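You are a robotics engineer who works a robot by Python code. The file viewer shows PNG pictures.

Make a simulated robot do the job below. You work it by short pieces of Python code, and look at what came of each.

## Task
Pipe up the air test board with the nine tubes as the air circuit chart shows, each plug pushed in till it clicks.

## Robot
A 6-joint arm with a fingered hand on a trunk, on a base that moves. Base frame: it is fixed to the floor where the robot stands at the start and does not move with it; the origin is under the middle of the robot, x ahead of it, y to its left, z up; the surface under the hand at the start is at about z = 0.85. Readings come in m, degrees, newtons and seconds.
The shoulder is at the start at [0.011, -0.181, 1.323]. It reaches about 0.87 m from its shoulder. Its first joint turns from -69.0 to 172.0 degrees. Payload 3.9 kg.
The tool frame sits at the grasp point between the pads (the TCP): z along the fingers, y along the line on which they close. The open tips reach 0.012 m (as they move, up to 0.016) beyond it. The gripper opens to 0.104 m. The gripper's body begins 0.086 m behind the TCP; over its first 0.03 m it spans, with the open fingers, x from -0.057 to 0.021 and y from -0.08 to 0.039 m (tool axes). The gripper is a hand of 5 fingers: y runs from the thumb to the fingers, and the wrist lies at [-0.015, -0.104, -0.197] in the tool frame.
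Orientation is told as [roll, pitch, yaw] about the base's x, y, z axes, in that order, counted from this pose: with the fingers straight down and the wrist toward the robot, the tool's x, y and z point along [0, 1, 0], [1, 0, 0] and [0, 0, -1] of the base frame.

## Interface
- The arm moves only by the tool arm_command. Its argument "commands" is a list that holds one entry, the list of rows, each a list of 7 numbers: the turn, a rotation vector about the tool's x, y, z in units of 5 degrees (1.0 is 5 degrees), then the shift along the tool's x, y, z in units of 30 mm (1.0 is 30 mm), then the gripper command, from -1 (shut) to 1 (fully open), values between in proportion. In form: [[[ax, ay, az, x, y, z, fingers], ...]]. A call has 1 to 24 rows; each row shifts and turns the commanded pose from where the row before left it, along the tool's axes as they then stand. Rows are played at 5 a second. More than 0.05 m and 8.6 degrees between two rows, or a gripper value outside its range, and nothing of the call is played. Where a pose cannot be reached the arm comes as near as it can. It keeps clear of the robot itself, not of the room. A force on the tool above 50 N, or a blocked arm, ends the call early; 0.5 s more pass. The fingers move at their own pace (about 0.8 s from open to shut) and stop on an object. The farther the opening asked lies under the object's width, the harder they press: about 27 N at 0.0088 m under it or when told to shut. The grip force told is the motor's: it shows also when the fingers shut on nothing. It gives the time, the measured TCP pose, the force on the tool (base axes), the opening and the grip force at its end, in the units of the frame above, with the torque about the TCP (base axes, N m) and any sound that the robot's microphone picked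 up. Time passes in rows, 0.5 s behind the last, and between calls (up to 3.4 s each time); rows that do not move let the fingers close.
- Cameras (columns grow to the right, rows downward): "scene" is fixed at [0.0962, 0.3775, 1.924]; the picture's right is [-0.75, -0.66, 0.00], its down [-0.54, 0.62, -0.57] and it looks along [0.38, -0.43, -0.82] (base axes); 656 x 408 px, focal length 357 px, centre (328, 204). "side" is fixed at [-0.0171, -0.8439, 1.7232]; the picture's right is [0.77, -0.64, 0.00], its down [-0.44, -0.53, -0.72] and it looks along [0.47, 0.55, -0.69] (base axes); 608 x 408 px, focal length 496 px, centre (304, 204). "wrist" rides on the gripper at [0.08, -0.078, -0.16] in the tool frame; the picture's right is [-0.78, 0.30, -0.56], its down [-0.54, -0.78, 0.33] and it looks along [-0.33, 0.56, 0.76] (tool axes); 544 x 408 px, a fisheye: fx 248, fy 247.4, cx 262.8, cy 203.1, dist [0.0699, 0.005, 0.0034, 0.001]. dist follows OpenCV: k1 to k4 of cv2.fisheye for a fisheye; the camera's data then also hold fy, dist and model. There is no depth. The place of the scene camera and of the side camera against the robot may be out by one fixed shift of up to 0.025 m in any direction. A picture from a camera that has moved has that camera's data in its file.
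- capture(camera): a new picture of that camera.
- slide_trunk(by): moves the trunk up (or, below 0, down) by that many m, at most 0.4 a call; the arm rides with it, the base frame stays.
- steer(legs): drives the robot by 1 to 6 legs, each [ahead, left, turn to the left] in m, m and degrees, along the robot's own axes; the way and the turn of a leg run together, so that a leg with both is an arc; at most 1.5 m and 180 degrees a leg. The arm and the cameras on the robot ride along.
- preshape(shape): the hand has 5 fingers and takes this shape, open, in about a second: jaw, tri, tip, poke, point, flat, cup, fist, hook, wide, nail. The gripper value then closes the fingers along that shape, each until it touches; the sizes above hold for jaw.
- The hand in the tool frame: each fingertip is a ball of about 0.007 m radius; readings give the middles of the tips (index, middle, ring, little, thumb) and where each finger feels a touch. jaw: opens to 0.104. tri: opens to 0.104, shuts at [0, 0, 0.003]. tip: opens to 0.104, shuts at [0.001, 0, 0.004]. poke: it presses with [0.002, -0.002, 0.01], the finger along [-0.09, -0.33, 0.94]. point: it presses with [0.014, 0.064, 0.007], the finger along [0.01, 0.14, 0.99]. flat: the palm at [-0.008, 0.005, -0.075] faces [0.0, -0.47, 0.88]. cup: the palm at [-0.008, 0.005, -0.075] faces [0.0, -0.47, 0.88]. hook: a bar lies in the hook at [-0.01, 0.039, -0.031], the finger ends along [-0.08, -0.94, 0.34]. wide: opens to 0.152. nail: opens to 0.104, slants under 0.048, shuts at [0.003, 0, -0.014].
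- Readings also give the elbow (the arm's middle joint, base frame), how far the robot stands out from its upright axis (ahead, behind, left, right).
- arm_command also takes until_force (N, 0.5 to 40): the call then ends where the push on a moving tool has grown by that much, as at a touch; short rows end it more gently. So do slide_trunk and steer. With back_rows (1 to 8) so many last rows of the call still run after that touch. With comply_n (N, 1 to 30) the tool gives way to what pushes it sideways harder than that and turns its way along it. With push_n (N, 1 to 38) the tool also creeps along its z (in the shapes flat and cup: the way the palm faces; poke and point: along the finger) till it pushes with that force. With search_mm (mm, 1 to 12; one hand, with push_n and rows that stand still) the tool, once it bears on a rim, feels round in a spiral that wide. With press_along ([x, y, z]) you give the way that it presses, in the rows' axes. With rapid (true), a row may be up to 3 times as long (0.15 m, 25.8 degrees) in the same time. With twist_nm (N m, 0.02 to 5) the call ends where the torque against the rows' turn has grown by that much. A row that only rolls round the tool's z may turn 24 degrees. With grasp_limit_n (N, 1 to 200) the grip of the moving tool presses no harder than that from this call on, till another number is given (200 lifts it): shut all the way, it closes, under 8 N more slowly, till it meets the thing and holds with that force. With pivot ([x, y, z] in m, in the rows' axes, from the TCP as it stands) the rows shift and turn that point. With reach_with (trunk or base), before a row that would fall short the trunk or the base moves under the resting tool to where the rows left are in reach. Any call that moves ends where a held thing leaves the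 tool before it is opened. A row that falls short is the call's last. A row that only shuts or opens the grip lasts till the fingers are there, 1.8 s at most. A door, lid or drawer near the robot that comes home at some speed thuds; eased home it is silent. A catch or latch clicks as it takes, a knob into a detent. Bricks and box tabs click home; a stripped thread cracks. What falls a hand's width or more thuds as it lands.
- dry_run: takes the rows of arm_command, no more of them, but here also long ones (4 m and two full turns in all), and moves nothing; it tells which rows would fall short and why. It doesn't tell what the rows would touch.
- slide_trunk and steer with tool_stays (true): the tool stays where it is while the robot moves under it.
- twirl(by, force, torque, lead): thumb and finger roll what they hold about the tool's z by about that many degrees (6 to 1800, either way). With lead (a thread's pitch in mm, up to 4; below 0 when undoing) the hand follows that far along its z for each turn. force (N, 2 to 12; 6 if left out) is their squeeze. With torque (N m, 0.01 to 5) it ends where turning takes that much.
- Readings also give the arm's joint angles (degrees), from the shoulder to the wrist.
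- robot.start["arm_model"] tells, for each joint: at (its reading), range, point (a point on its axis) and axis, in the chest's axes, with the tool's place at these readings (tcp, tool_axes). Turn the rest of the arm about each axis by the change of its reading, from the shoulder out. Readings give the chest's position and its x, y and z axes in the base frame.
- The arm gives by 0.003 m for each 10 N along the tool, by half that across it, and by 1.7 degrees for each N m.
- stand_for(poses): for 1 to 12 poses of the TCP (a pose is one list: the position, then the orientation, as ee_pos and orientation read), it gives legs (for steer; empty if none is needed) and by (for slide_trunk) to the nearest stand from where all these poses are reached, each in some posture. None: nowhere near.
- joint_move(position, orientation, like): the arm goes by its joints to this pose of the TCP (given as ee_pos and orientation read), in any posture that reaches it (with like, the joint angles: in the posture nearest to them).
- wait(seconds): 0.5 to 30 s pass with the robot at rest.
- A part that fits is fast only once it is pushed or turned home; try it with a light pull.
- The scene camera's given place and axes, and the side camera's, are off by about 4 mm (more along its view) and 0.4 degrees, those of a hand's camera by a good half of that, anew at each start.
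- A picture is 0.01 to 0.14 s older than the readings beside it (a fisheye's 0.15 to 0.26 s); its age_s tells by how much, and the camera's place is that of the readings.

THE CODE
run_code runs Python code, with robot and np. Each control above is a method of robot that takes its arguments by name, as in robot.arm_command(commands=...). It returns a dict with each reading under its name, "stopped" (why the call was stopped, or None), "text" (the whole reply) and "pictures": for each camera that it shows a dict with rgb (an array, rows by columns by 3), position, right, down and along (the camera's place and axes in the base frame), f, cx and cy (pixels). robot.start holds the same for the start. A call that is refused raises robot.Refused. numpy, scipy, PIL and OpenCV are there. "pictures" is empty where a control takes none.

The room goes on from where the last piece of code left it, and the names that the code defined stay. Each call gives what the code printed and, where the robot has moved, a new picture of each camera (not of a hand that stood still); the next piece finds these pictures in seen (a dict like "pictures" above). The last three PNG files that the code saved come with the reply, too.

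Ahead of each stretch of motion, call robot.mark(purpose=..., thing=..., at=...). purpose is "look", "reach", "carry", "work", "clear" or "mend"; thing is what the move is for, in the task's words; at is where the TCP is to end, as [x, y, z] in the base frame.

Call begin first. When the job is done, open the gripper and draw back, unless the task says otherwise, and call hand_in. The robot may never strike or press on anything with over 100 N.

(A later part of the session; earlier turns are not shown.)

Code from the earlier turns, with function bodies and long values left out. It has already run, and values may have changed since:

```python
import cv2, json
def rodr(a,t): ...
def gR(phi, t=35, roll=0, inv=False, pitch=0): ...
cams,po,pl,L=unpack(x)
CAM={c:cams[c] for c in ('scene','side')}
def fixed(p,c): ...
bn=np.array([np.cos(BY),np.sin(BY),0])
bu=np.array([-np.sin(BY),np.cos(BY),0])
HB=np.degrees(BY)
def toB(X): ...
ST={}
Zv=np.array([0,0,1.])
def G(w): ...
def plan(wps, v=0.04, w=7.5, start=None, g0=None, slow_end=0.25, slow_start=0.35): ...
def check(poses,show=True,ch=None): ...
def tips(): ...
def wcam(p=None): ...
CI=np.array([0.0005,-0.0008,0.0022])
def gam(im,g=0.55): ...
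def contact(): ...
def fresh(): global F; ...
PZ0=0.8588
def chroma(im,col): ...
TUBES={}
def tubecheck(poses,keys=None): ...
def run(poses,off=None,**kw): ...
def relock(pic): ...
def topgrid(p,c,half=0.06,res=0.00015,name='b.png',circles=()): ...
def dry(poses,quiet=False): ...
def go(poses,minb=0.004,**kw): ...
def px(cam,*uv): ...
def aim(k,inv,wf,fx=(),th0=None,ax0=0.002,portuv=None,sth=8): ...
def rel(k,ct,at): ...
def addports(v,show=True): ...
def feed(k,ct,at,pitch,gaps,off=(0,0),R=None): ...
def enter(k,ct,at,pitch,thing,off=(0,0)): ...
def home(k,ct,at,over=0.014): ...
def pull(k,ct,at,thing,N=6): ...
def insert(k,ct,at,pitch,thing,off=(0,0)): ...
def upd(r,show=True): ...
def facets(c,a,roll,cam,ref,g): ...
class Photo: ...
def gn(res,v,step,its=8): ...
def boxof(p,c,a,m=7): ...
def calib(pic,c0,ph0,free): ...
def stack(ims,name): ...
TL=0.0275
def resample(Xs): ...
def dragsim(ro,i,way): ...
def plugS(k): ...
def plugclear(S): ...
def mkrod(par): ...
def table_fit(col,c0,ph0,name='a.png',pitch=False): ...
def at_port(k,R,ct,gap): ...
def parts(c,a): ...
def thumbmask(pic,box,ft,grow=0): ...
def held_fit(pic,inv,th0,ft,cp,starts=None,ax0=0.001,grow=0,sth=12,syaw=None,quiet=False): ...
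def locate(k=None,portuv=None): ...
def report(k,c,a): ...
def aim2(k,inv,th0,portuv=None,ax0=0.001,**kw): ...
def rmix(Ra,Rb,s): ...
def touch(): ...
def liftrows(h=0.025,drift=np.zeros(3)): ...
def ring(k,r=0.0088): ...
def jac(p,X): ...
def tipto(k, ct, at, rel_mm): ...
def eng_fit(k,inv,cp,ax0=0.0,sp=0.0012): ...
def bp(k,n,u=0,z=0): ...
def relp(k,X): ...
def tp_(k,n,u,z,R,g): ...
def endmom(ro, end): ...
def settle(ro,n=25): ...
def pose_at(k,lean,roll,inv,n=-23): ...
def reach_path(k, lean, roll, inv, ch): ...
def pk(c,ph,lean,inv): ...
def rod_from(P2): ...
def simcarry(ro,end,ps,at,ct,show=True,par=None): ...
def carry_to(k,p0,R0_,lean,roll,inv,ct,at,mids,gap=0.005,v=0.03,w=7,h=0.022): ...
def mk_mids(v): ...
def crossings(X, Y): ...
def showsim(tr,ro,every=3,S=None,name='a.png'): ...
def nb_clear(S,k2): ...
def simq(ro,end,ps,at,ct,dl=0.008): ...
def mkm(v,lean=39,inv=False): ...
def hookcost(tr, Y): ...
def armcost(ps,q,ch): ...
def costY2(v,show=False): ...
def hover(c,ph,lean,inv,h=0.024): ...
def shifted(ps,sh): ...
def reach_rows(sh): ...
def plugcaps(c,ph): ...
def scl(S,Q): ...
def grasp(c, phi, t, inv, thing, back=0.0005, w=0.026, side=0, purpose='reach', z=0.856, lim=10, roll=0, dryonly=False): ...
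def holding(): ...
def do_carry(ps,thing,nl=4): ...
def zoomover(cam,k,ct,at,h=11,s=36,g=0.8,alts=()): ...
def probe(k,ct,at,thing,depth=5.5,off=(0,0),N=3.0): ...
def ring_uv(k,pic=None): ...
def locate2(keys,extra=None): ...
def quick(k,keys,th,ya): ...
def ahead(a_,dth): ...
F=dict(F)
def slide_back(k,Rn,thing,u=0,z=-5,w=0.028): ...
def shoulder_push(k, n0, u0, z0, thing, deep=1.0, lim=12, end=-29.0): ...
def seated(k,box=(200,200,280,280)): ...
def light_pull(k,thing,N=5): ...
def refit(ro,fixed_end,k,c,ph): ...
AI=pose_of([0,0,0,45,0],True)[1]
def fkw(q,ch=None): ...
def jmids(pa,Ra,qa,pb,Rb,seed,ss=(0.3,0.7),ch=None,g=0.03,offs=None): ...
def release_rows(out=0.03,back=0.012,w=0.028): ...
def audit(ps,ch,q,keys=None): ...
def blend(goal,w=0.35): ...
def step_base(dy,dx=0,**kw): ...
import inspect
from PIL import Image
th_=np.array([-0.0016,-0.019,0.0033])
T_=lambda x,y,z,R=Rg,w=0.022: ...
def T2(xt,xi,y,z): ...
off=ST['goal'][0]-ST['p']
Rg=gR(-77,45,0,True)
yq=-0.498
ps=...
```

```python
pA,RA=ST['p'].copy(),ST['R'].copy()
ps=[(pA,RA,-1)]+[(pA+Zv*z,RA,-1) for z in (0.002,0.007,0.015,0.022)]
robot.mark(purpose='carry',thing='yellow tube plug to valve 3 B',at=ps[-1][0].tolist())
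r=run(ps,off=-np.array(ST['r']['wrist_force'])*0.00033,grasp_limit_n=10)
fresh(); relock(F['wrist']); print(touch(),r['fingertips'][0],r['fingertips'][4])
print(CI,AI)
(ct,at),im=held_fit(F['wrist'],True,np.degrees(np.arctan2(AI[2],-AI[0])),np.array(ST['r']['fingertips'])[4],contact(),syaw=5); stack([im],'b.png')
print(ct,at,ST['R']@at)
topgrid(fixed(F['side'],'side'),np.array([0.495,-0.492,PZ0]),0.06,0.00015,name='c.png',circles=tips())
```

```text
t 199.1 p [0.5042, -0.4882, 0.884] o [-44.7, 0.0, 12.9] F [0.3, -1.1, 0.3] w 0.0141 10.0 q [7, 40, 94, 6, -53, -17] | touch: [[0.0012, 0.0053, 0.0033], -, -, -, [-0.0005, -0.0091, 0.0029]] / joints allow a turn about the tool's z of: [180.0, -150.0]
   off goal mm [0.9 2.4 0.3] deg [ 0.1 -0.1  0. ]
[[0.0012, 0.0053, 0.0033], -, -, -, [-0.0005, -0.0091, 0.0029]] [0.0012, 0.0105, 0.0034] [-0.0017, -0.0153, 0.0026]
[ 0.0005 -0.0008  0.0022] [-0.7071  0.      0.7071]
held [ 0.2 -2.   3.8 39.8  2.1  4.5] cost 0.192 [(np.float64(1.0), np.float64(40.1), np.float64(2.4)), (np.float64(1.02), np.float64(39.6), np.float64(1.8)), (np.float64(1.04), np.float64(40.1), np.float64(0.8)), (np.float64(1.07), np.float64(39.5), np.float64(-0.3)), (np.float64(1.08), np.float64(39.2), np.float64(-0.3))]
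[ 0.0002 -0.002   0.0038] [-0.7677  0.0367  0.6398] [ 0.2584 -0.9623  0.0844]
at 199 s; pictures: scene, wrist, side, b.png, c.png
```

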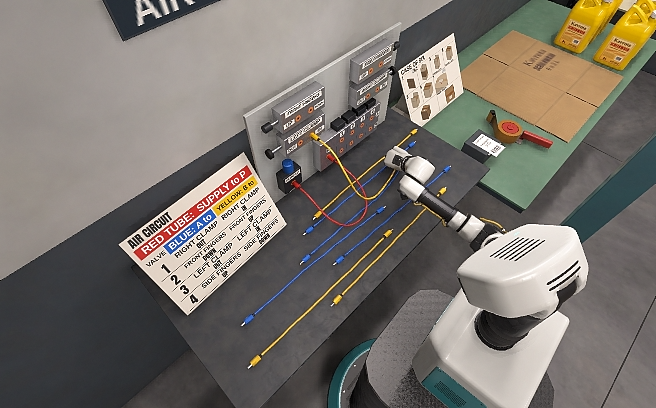

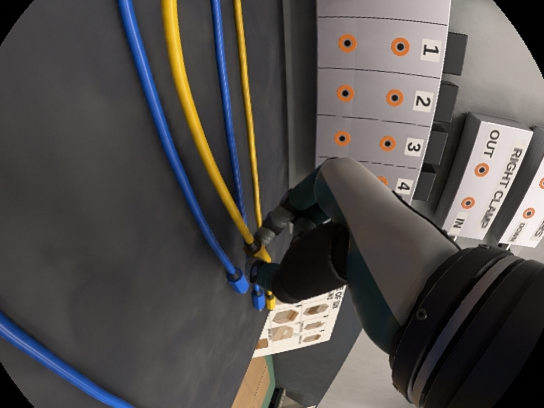

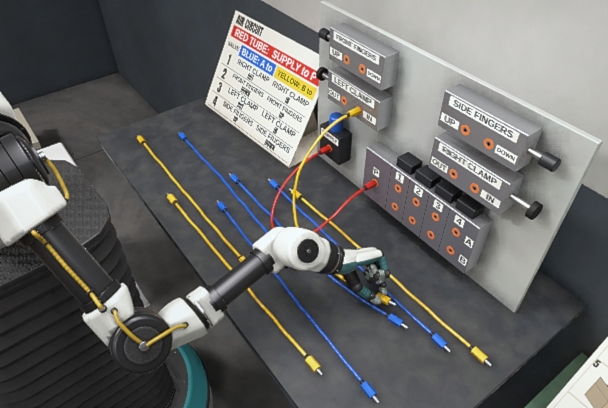

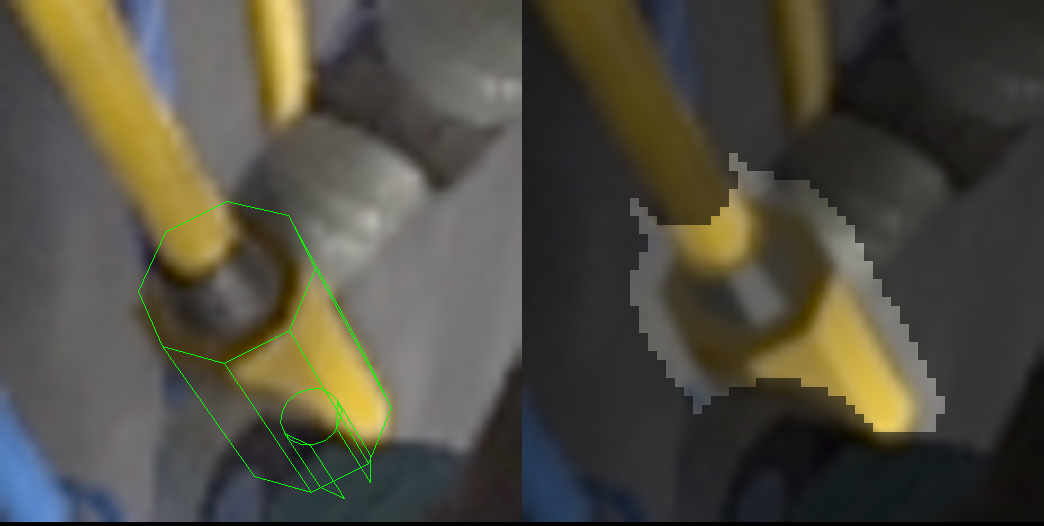

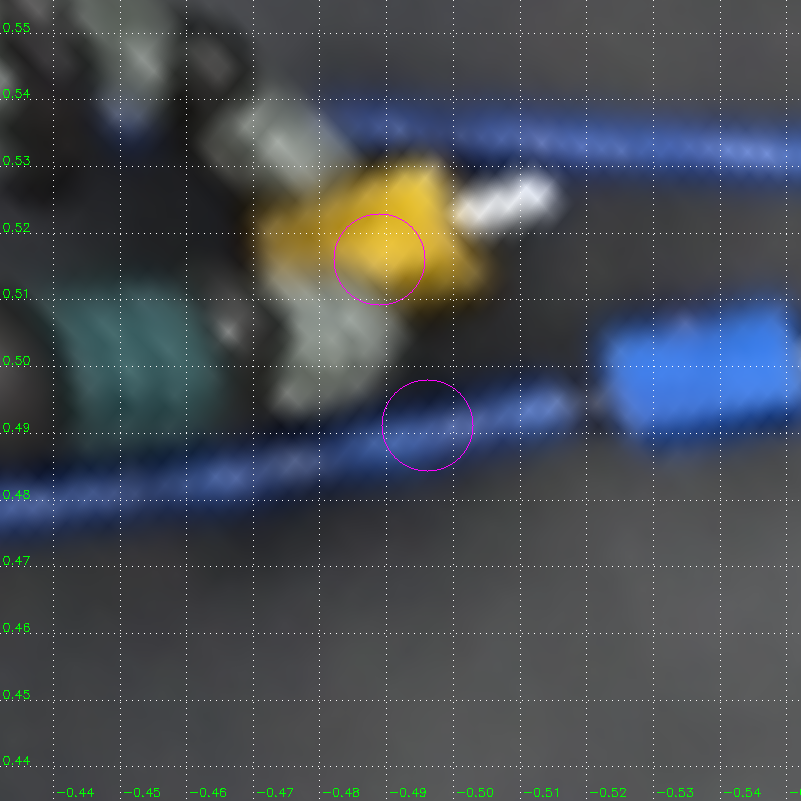

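```python
def aligned(lean,roll,inv,at,aim=None):
    R=gR(HB,lean,roll,inv); a=R@at; b=bn if aim is None else aim; ax=np.cross(a,b); s=np.linalg.norm(ax)
    return R if s<1e-9 else rodr(ax/s,np.arctan2(s,a@b))@R
def carry2(k,Rf,ct,at,mids,gap=0.005,v=0.03,w=7,start=None,ss=0.4):
    pf=po[k]-bn*gap-Rf@(ct+at*TL)
    return plan([(np.array(m[0],float),m[1],-1) for m in mids]+[(pf-bn*0.018,Rf,-1),(pf,Rf,-1)],v=v,w=w,start=start,g0=-1,slow_start=ss)
Rf=aligned(45,-35,True,at)
ps=carry2('B3',Rf,ct,at,[((0.525,-0.492,0.915),gR(-53,46,-14,True)),((0.59,-0.48,0.935),gR(-15,48,-31,True))])
o=check(ps); print(dry(ps)); tubecheck(ps)
c_now=ST['p']+ST['R']@ct
ro=refit(TUBES['Y2'],0,'LI',(0.503,-0.494),-75); ro,tr,Ms=simq(ro,1,[(ST['p'],ST['R'],-1)]+ps,at,ct); print(Ms.round(0).T)
print(po['B3'],ps[-1][0])
```

```text
rows 14 ikerr 0.0000 limit margin 36 maxdq 9 board 0.020 table 0.036 min j4 56 min|j6| 53 end [52, 31, 56, 35, -78, -126]
every row is in reach
True
tubes: {}
[[ 16.  16.  15.  15.  14.  13.  12.  10.   8.   7.   5.   4.   5.   6.   7.]
 [ -2.  -3.  -6.  -8. -11. -13. -16. -18. -20. -22. -24. -25. -25. -25. -24.]]
[ 0.6742 -0.4695  0.9299] [ 0.6398 -0.4638  0.9313]
at 199 s; pictures: scene, wrist, side
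```

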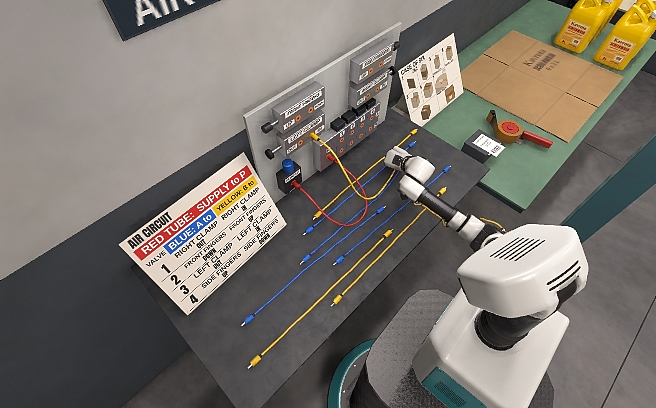

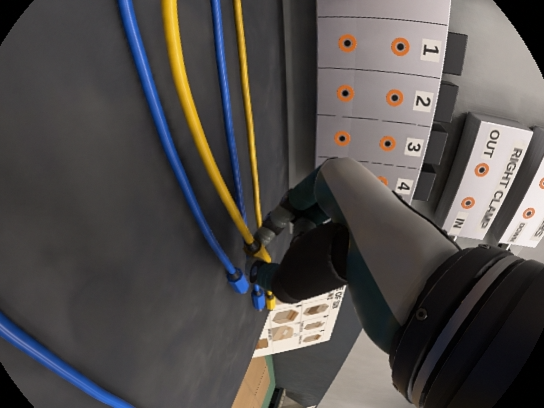

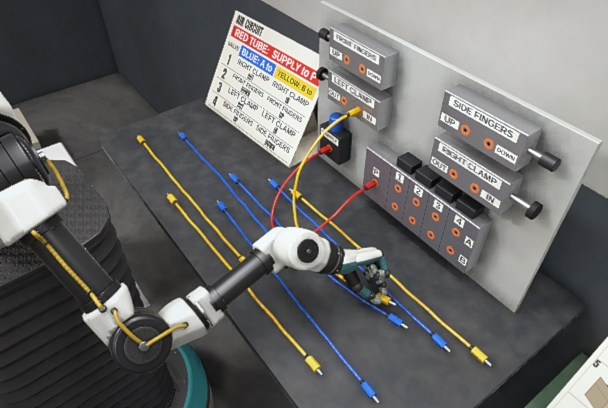

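```python
robot.mark(purpose='carry',thing='yellow tube plug to valve 3 B',at=ps[-1][0].tolist())
r=run(ps); TUBES['Y2']=ro
ct,at=aim2('B3',True,40,syaw=5)
```

```text
t 202.6 p [0.6391, -0.4658, 0.9305] o [-40.7, 35.4, 84.2] F [-2.1, 0.8, -1.0] w 0.014 10.3 q [51, 31, 56, 35, -79, -125] | touch: [[0.0019, 0.0046, 0.0037], -, -, -, [-0.0013, -0.0091, 0.0025]] / joints allow a turn about the tool's z of: [90.0, -60.0]
   off goal mm [-0.7 -2.  -0.8] deg [-0.3  0.5  0.1]
hand [ 0.6401 -0.4644  0.9322] shift [0.8 0.6 1.2] ['A3', 'A4', 'B4']
held [-0.  -2.9  4.9 38.6 -1.7 -4.5] cost 0.200 [(np.float64(1.0), np.float64(39.3), np.float64(-2.5)), (np.float64(1.0), np.float64(39.0), np.float64(-0.2)), (np.float64(1.01), np.float64(38.9), np.float64(-2.4)), (np.float64(1.01), np.float64(37.9), np.float64(-1.7)), (np.float64(1.02), np.float64(38.0), np.float64(-1.5))]
tip (n,u,z) mm [-3.8 -2.8  2.3] pitch 2.8 yaw -2.2
at 203 s; pictures: scene, wrist, side, b.png, a.png
```

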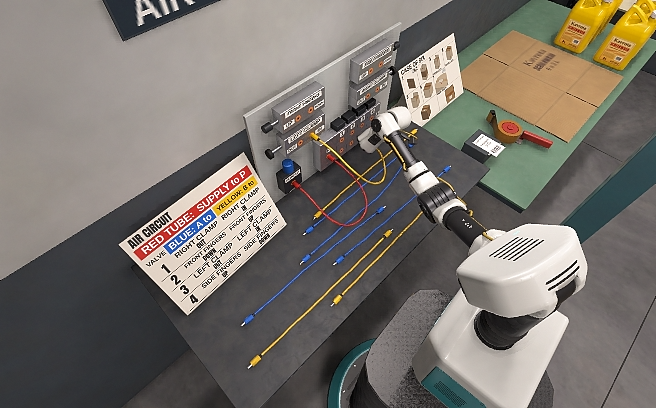

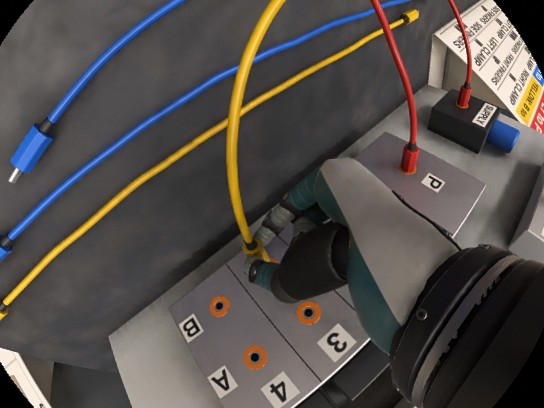

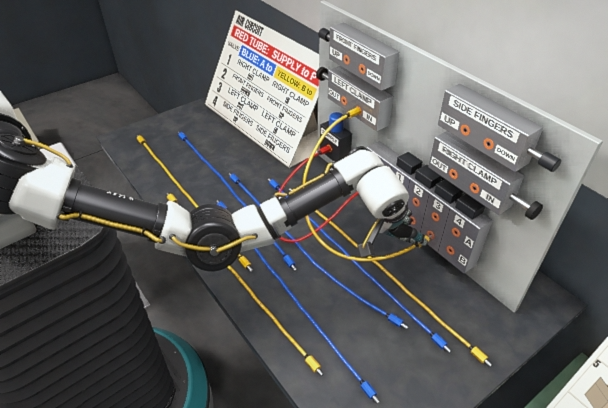

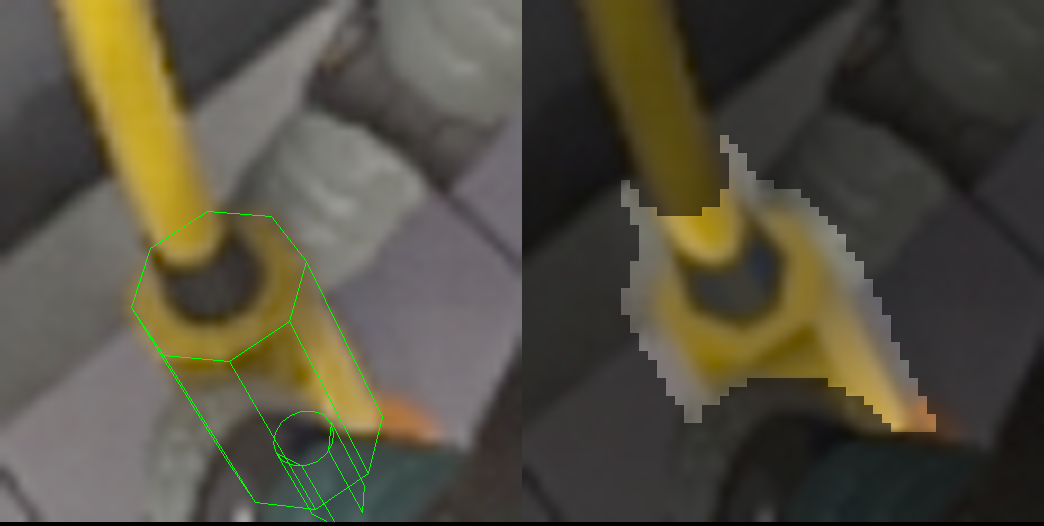

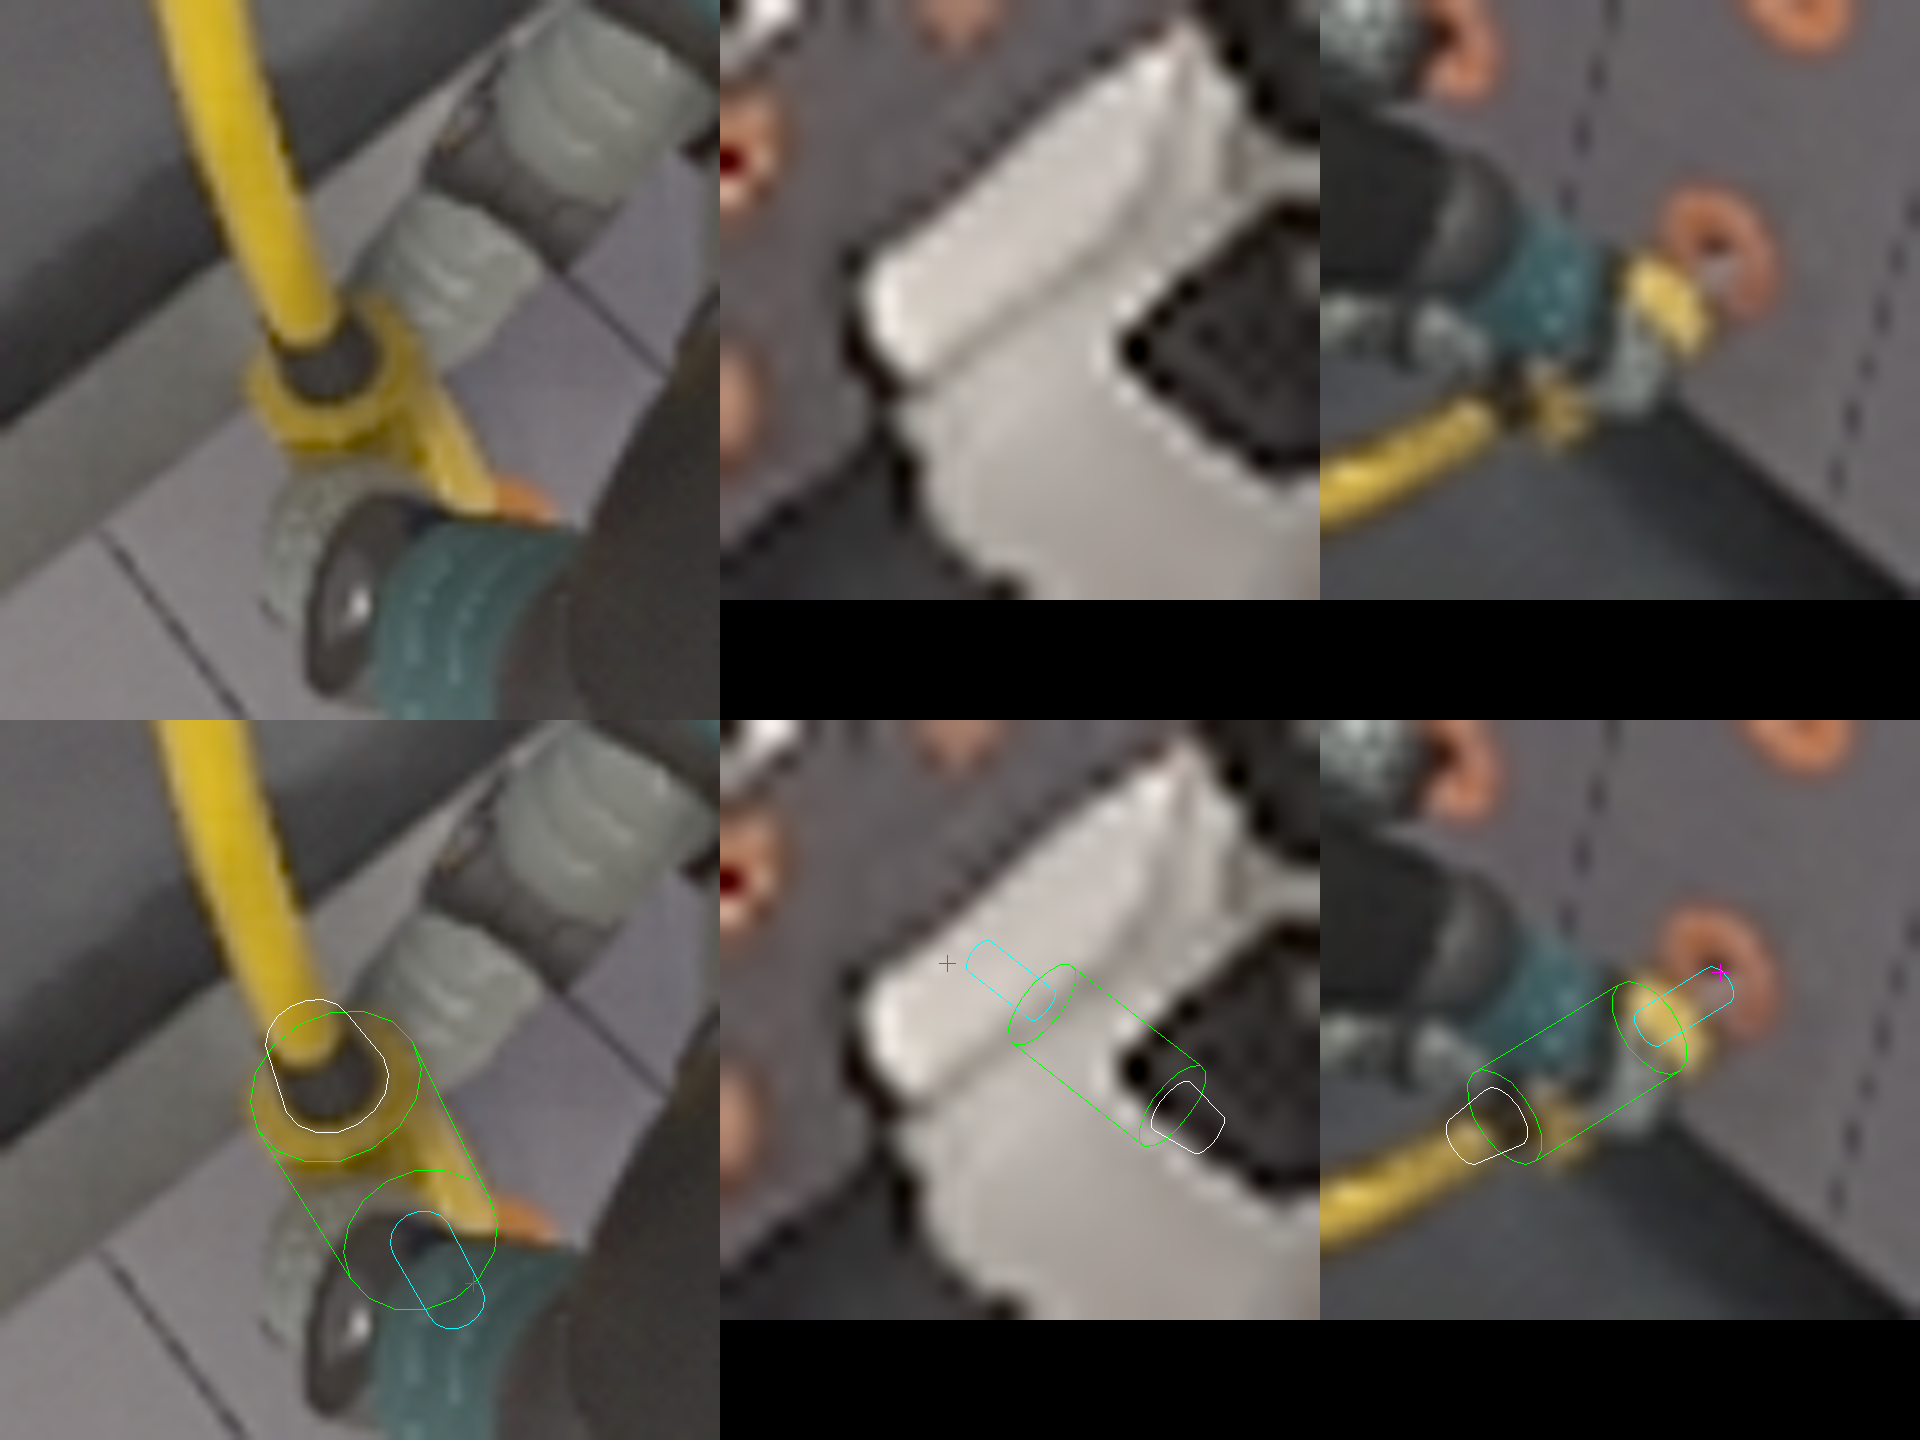

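```python
fresh()
Image.fromarray(zoomover('side','B3',ct,at,h=13,s=34)).save('a.png')
X=ST['p']+ST['R']@(ct+at*TL)
print(jac(CAM['side'],X).round(3)); print(jac(wcam(F['wrist']),X).round(3)); print(CAM['side']['position'])
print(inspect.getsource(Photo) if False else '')
(c2,a2),im=held_fit(F['wrist'],True,39,np.array(ST['r']['fingertips'])[4],contact(),syaw=5); report('B3',c2,a2)
```

```text
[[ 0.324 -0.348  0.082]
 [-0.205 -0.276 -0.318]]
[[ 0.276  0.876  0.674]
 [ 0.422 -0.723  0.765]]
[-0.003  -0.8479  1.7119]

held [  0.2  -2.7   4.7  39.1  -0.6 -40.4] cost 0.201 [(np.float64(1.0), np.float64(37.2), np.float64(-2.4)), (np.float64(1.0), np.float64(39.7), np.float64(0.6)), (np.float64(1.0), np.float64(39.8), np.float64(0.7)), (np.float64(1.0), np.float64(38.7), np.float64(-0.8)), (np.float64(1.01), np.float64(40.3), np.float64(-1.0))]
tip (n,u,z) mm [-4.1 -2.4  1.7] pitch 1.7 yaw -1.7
at 203 s; pictures: a.png
```

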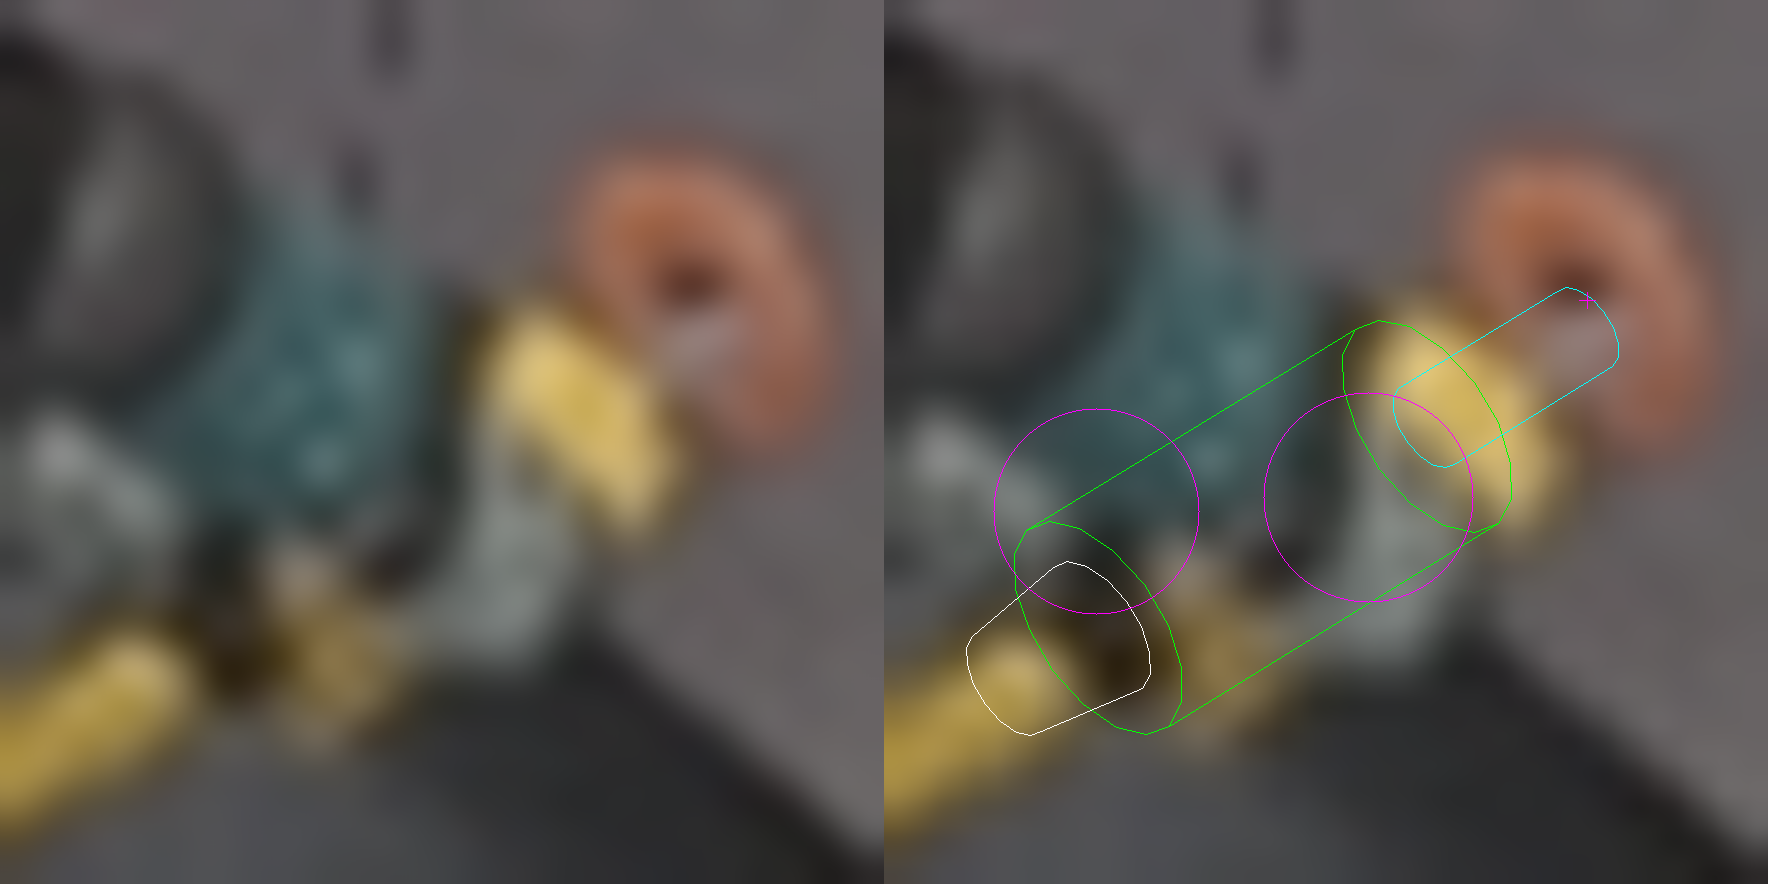

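```python
def shiftto(k,ct,at,rel_mm):
    d=np.array(rel_mm)-rel(k,ct,at); return ct+ST['R'].T@(bn*d[0]+bu*d[1]+Zv*d[2])*0.001
at=(at+a2)/np.linalg.norm(at+a2); ct=shiftto('B3',ct,at,(-2.0,-3.0,1.0)); print(ct)
r=probe('B3',ct,at,'yellow tube plug into valve 3 B',depth=5.5,N=3)
fresh(); locate2(['A3','A4','B4']); print(rel('B3',ct,at),touch())
Image.fromarray(zoomover('side','B3',ct,at,h=13,s=34)).save('c.png')
(c2,a2),im=held_fit(F['wrist'],True,39,np.array(ST['r']['fingertips'])[4],contact(),syaw=5); report('B3',c2,a2); stack([im],'b.png')
```

```text
[-0.0008 -0.0025  0.0068]
rows 9 ikerr 0.0000 limit margin 36 maxdq 1 board 0.012 table 0.066 min j4 51 min|j6| 77 end [54, 30, 51, 34, -77, -127]
t 204.8 p [0.643, -0.4619, 0.9283] o [-40.9, 35.4, 83.9] F [-1.1, 0.0, 0.8] w 0.0129 9.8 q [52, 30, 56, 34, -78, -125] | touch: [[0.0032, 0.0047, 0.0024], -, -, -, [-0.001, -0.0101, 0.0031]] / joints allow a turn about the tool's z of: [90.0, -70.0] / stopped in row 7: the force on the tool changed by as much as was asked; the commanded pose now lies on the row's line, as far along as the tool got
   off goal mm [-4.7  0.1 -3. ] deg [-0.  -0.1 -0.2]
tip [ 0.7 -0.4 -2.8]
hand [ 0.6433 -0.4613  0.9296] shift [0.5 0.5 1.1] ['A3', 'A4', 'B4']
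[ 1.   0.3 -1.6] [[0.0032, 0.0047, 0.0024], -, -, -, [-0.001, -0.0101, 0.0031]]
held [ 0.7 -3.2  5.2 37.9 -1.4 -6.7] cost 0.265 [(np.float64(1.0), np.float64(37.6), np.float64(-1.9)), (np.float64(1.02), np.float64(38.1), np.float64(-0.8)), (np.float64(1.1), np.float64(38.6), np.float64(2.0)), (np.float64(1.1), np.float64(38.9), np.float64(2.7)), (np.float64(1.11), np.float64(38.7), np.float64(2.3))]
tip (n,u,z) mm [-1.2  0.1 -0.5] pitch 3.3 yaw -1.7
at 205 s; pictures: scene, wrist, side, c.png, b.png
```

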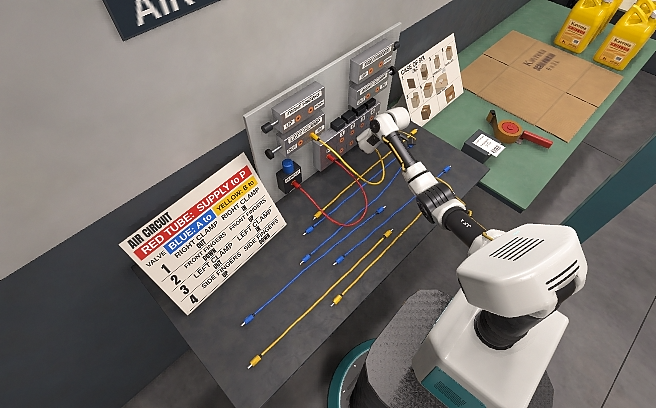

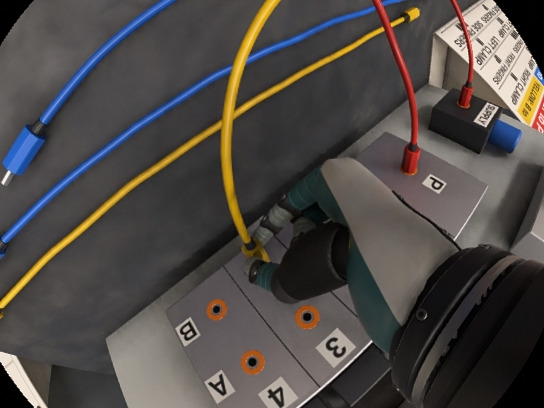

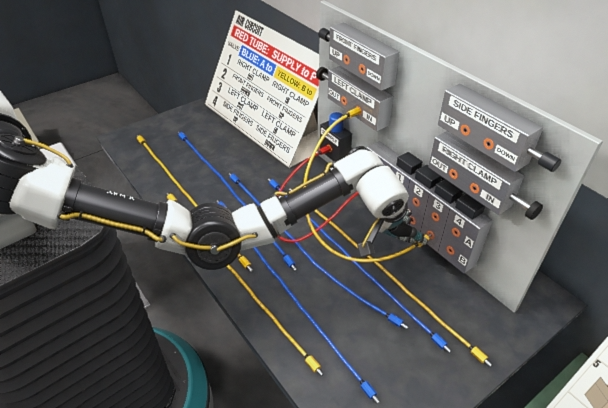

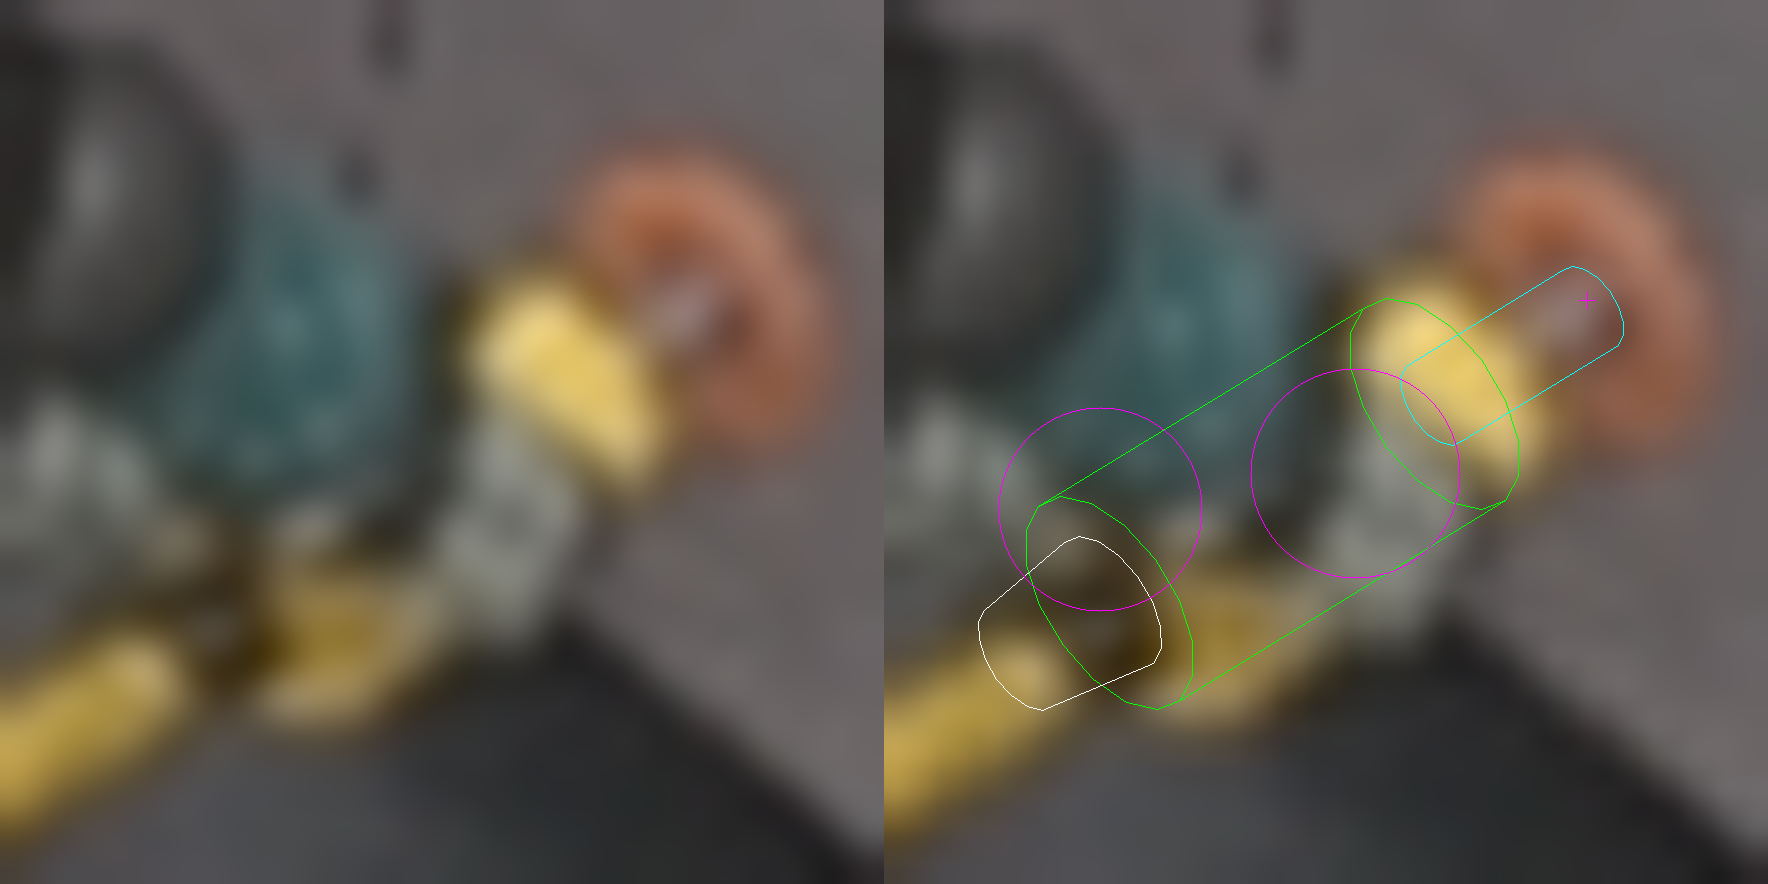

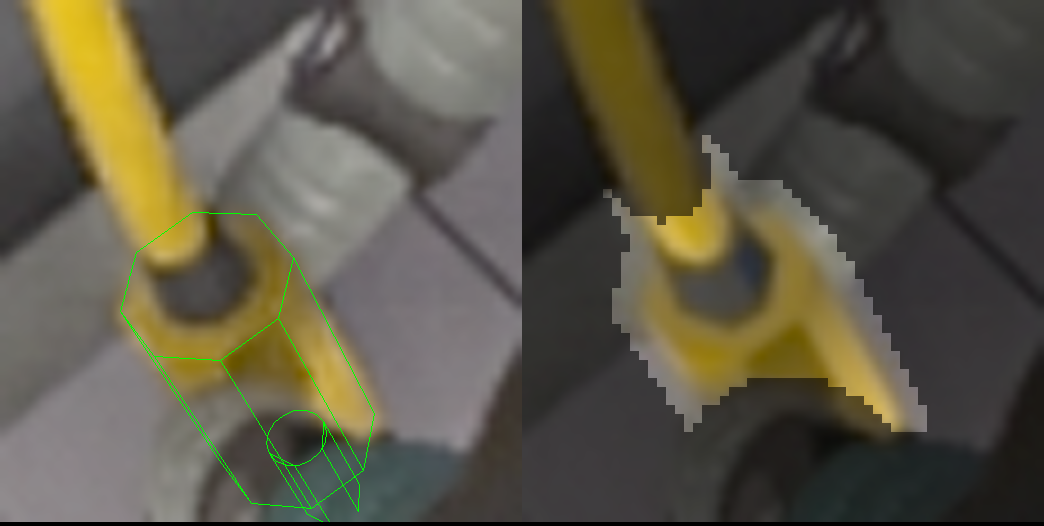

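```python
def nudge(k,steps,thing,N=5,off=None):
    pA,RA=ST['p'].copy(),ST['R'].copy(); ps=[(pA+(bn*s[0]+bu*s[1]+Zv*s[2])*0.001,RA,-1) for s in steps]
    robot.mark(purpose='work',thing=thing,at=ps[-1][0].tolist())
    r=run(ps,until_force=N,off=off); print('moved',((toB(ST['p'])-toB(pA))[0]*1000).round(1)); return r
pB=ST['p'].copy()
r=nudge('B3',[(0.5,0,1.0),(1.6,0,1.6),(2.9,0,1.8),(4.2,0,1.8),(5.5,0,1.8),(6.5,0,1.8)],'yellow tube plug into valve 3 B',N=5)
fresh(); locate2(['A3','A4','B4']); print(rel('B3',ct,at),touch(),(toB(ST['p'])-toB(pB))*1000)
Image.fromarray(zoomover('side','B3',ct,at,h=13,s=34)).save('c.png')
(c2,a2),im=held_fit(F['wrist'],True,39,np.array(ST['r']['fingertips'])[4],contact(),syaw=5); report('B3',c2,a2); stack([im],'b.png')
```

```text
t 206.5 p [0.6462, -0.4602, 0.9314] o [-40.7, 35.4, 84.0] F [-2.0, -0.6, 0.5] w 0.0126 9.7 q [53, 30, 55, 34, -78, -126] | touch: [[0.0027, 0.005, 0.0025], -, -, -, [-0.0013, -0.0099, 0.0035]] / joints allow a turn about the tool's z of: [90.0, -70.0] / stopped in row 6: the force on the tool changed by as much as was asked; the commanded pose now lies on the row's line, as far along as the tool got
   off goal mm [-3.6  1.5  0. ] deg [ 0.   0.2 -0.1]
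moved [2.9 1.3 1.8]
hand [ 0.6465 -0.4609  0.9329] shift [ 0.4 -0.3  1.4] ['A3', 'A4', 'B4']
[4.2 0.9 1.6] [[0.0027, 0.005, 0.0025], -, -, -, [-0.0013, -0.0099, 0.0035]] [[3.2093 0.6098 3.2883]]
held [ -0.   -4.3   5.6  38.9  -4.8 -50.2] cost 0.249 [(np.float64(1.0), np.float64(39.4), np.float64(-4.1)), (np.float64(1.0), np.float64(39.0), np.float64(-4.9)), (np.float64(1.02), np.float64(38.2), np.float64(-5.5)), (np.float64(1.28), np.float64(38.0), np.float64(-2.0)), (np.float64(1.28), np.float64(38.3), np.float64(-1.6))]
tip (n,u,z) mm [ 2.6 -1.8  4.1] pitch 4.3 yaw -5.1
at 207 s; pictures: scene, wrist, side, c.png, b.png
```

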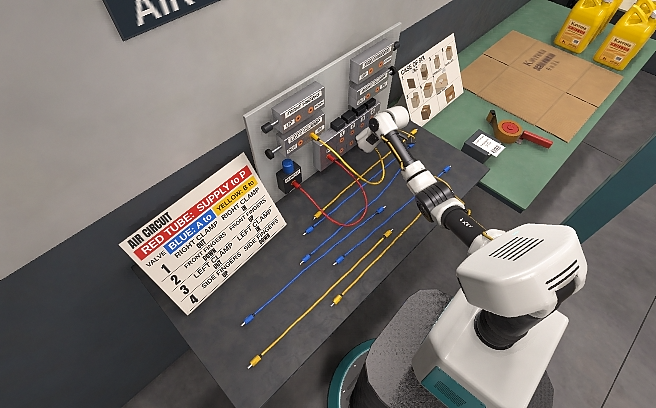

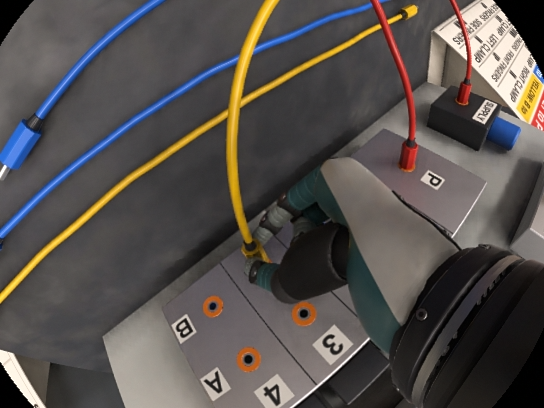

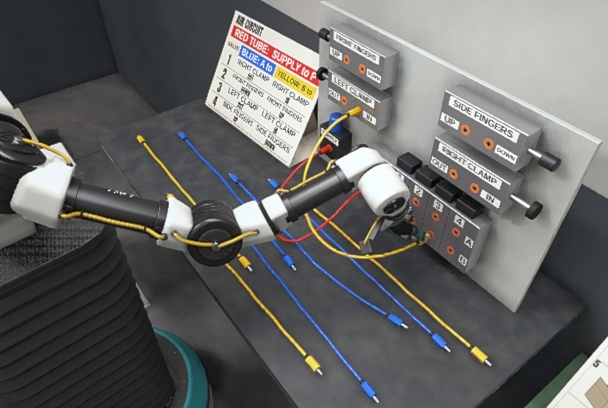

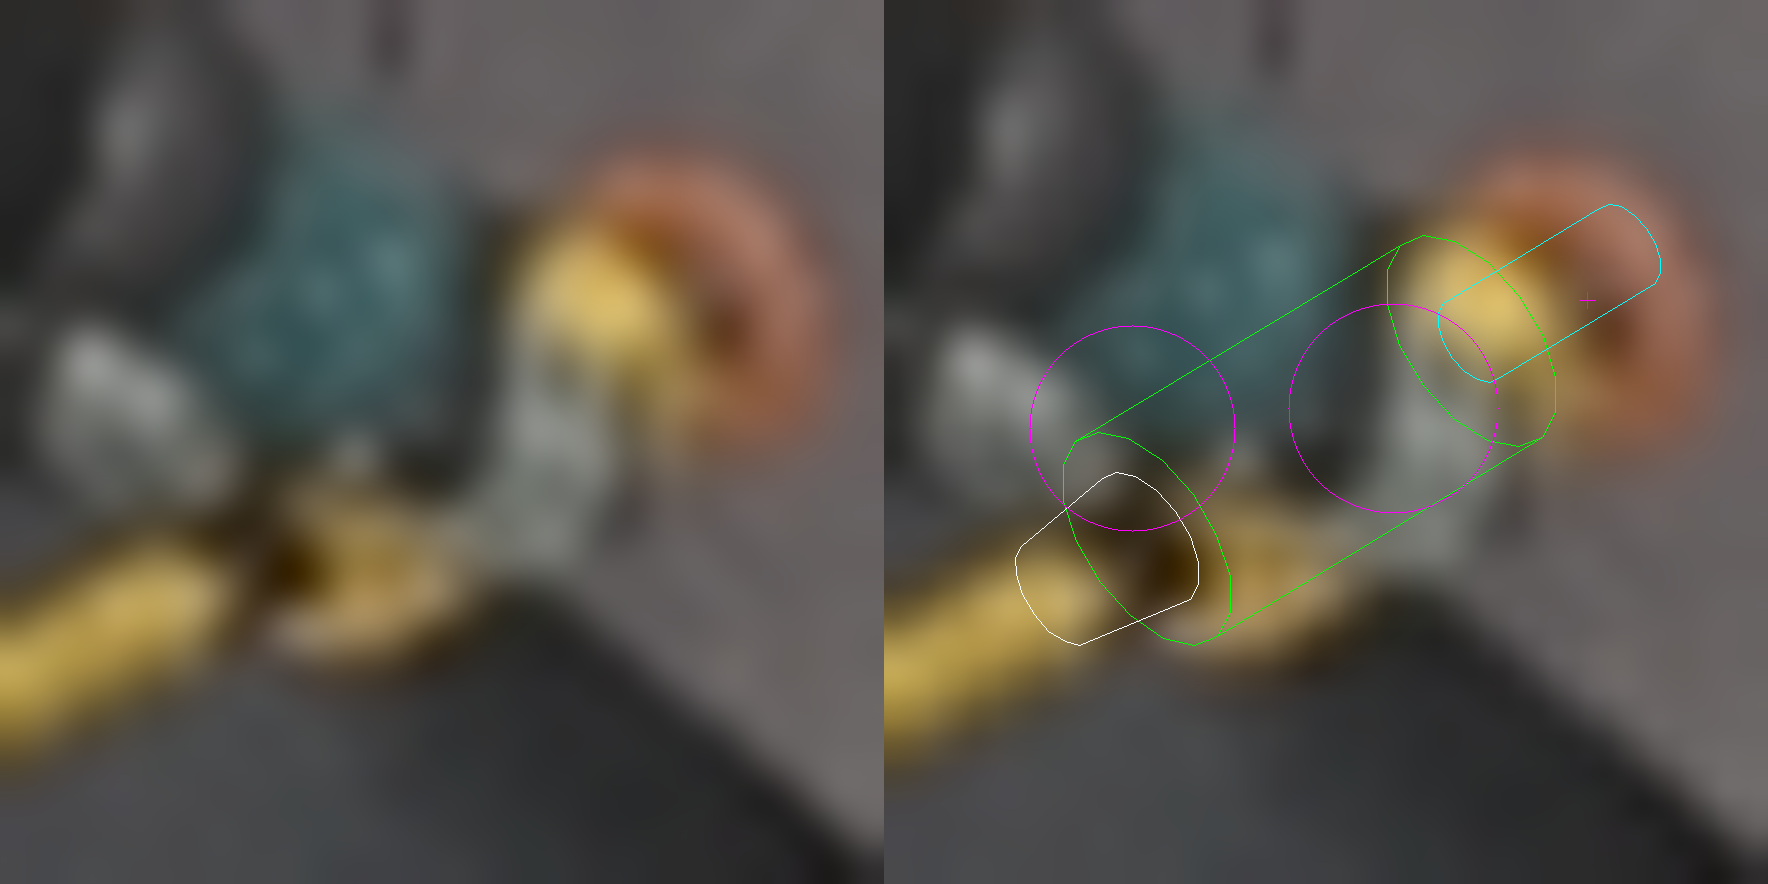

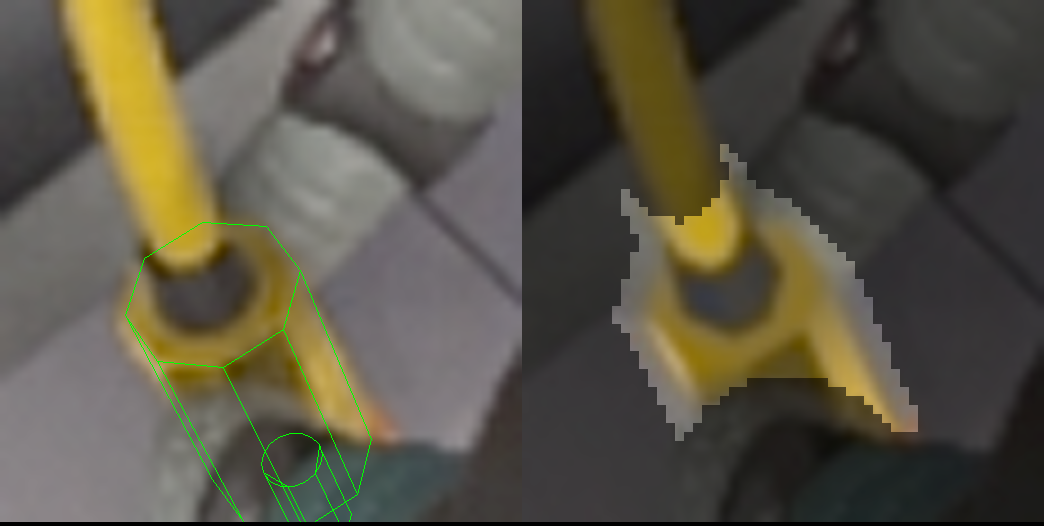

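```python
pB=ST['p'].copy()
r=nudge('B3',[(1.0,-0.5,-0.6),(2.2,-0.9,-1.0),(3.4,-1.0,-1.1),(4.6,-1.0,-1.1)],'yellow tube plug into valve 3 B',N=5,off=-np.array(ST['r']['wrist_force'])*0.0003)
fresh(); locate2(['A3','A4','B4']); print(rel('B3',ct,at),touch(),(toB(ST['p'])-toB(pB))*1000)
Image.fromarray(zoomover('side','B3',ct,at,h=13,s=34)).save('c.png')
c2,a2=eng_fit('B3',True,contact(),ax0=0.002)
```

```text
t 208.2 p [0.6463, -0.4628, 0.9302] o [-40.6, 35.4, 84.1] F [-3.0, -0.3, 0.6] w 0.0134 10.5 q [53, 30, 54, 33, -78, -126] | touch: [[0.0006, 0.0049, 0.003], -, -, -, [-0.0016, -0.0093, 0.0026]] / joints allow a turn about the tool's z of: [90.0, -70.0] / stopped in row 4: the force on the tool changed by as much as was asked; the commanded pose now lies on the row's line, as far along as the tool got
   off goal mm [-4.7 -0.6 -1.6] deg [-0.   0.1 -0.1]
moved [-0.1 -1.9 -2.7]
hand [ 0.6472 -0.4619  0.9313] shift [0.6 0.5 0.9] ['A3', 'A4', 'B4']
[ 4.9 -0.1  0.1] [[0.0006, 0.0049, 0.003], -, -, -, [-0.0016, -0.0093, 0.0026]] [[ 0.7151 -0.9506 -1.5376]]
  0.420 [ 0.1  0.9  9.4  0.4  1.1 -2.9] centre rel port [-21.5   2.2  -5. ]
  1.034 [-2.4 -0.6  4.9  0.2  0.2 -3.5] centre rel port [-22.5   3.9  -0.1]
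  1.035 [-2.5 -0.6  5.2 -0.4  0.1 -3.7] centre rel port [-22.2   3.8  -0.2]
  1.035 [-2.3 -0.7  4.8  0.   0.3 40.2] centre rel port [-22.7   3.9   0.1]
tip (n,u,z) mm [ 4.8 -0.1  2.5] pitch 15.9 yaw -4.9
at 208 s; pictures: scene, wrist, side, c.png, b.png
```

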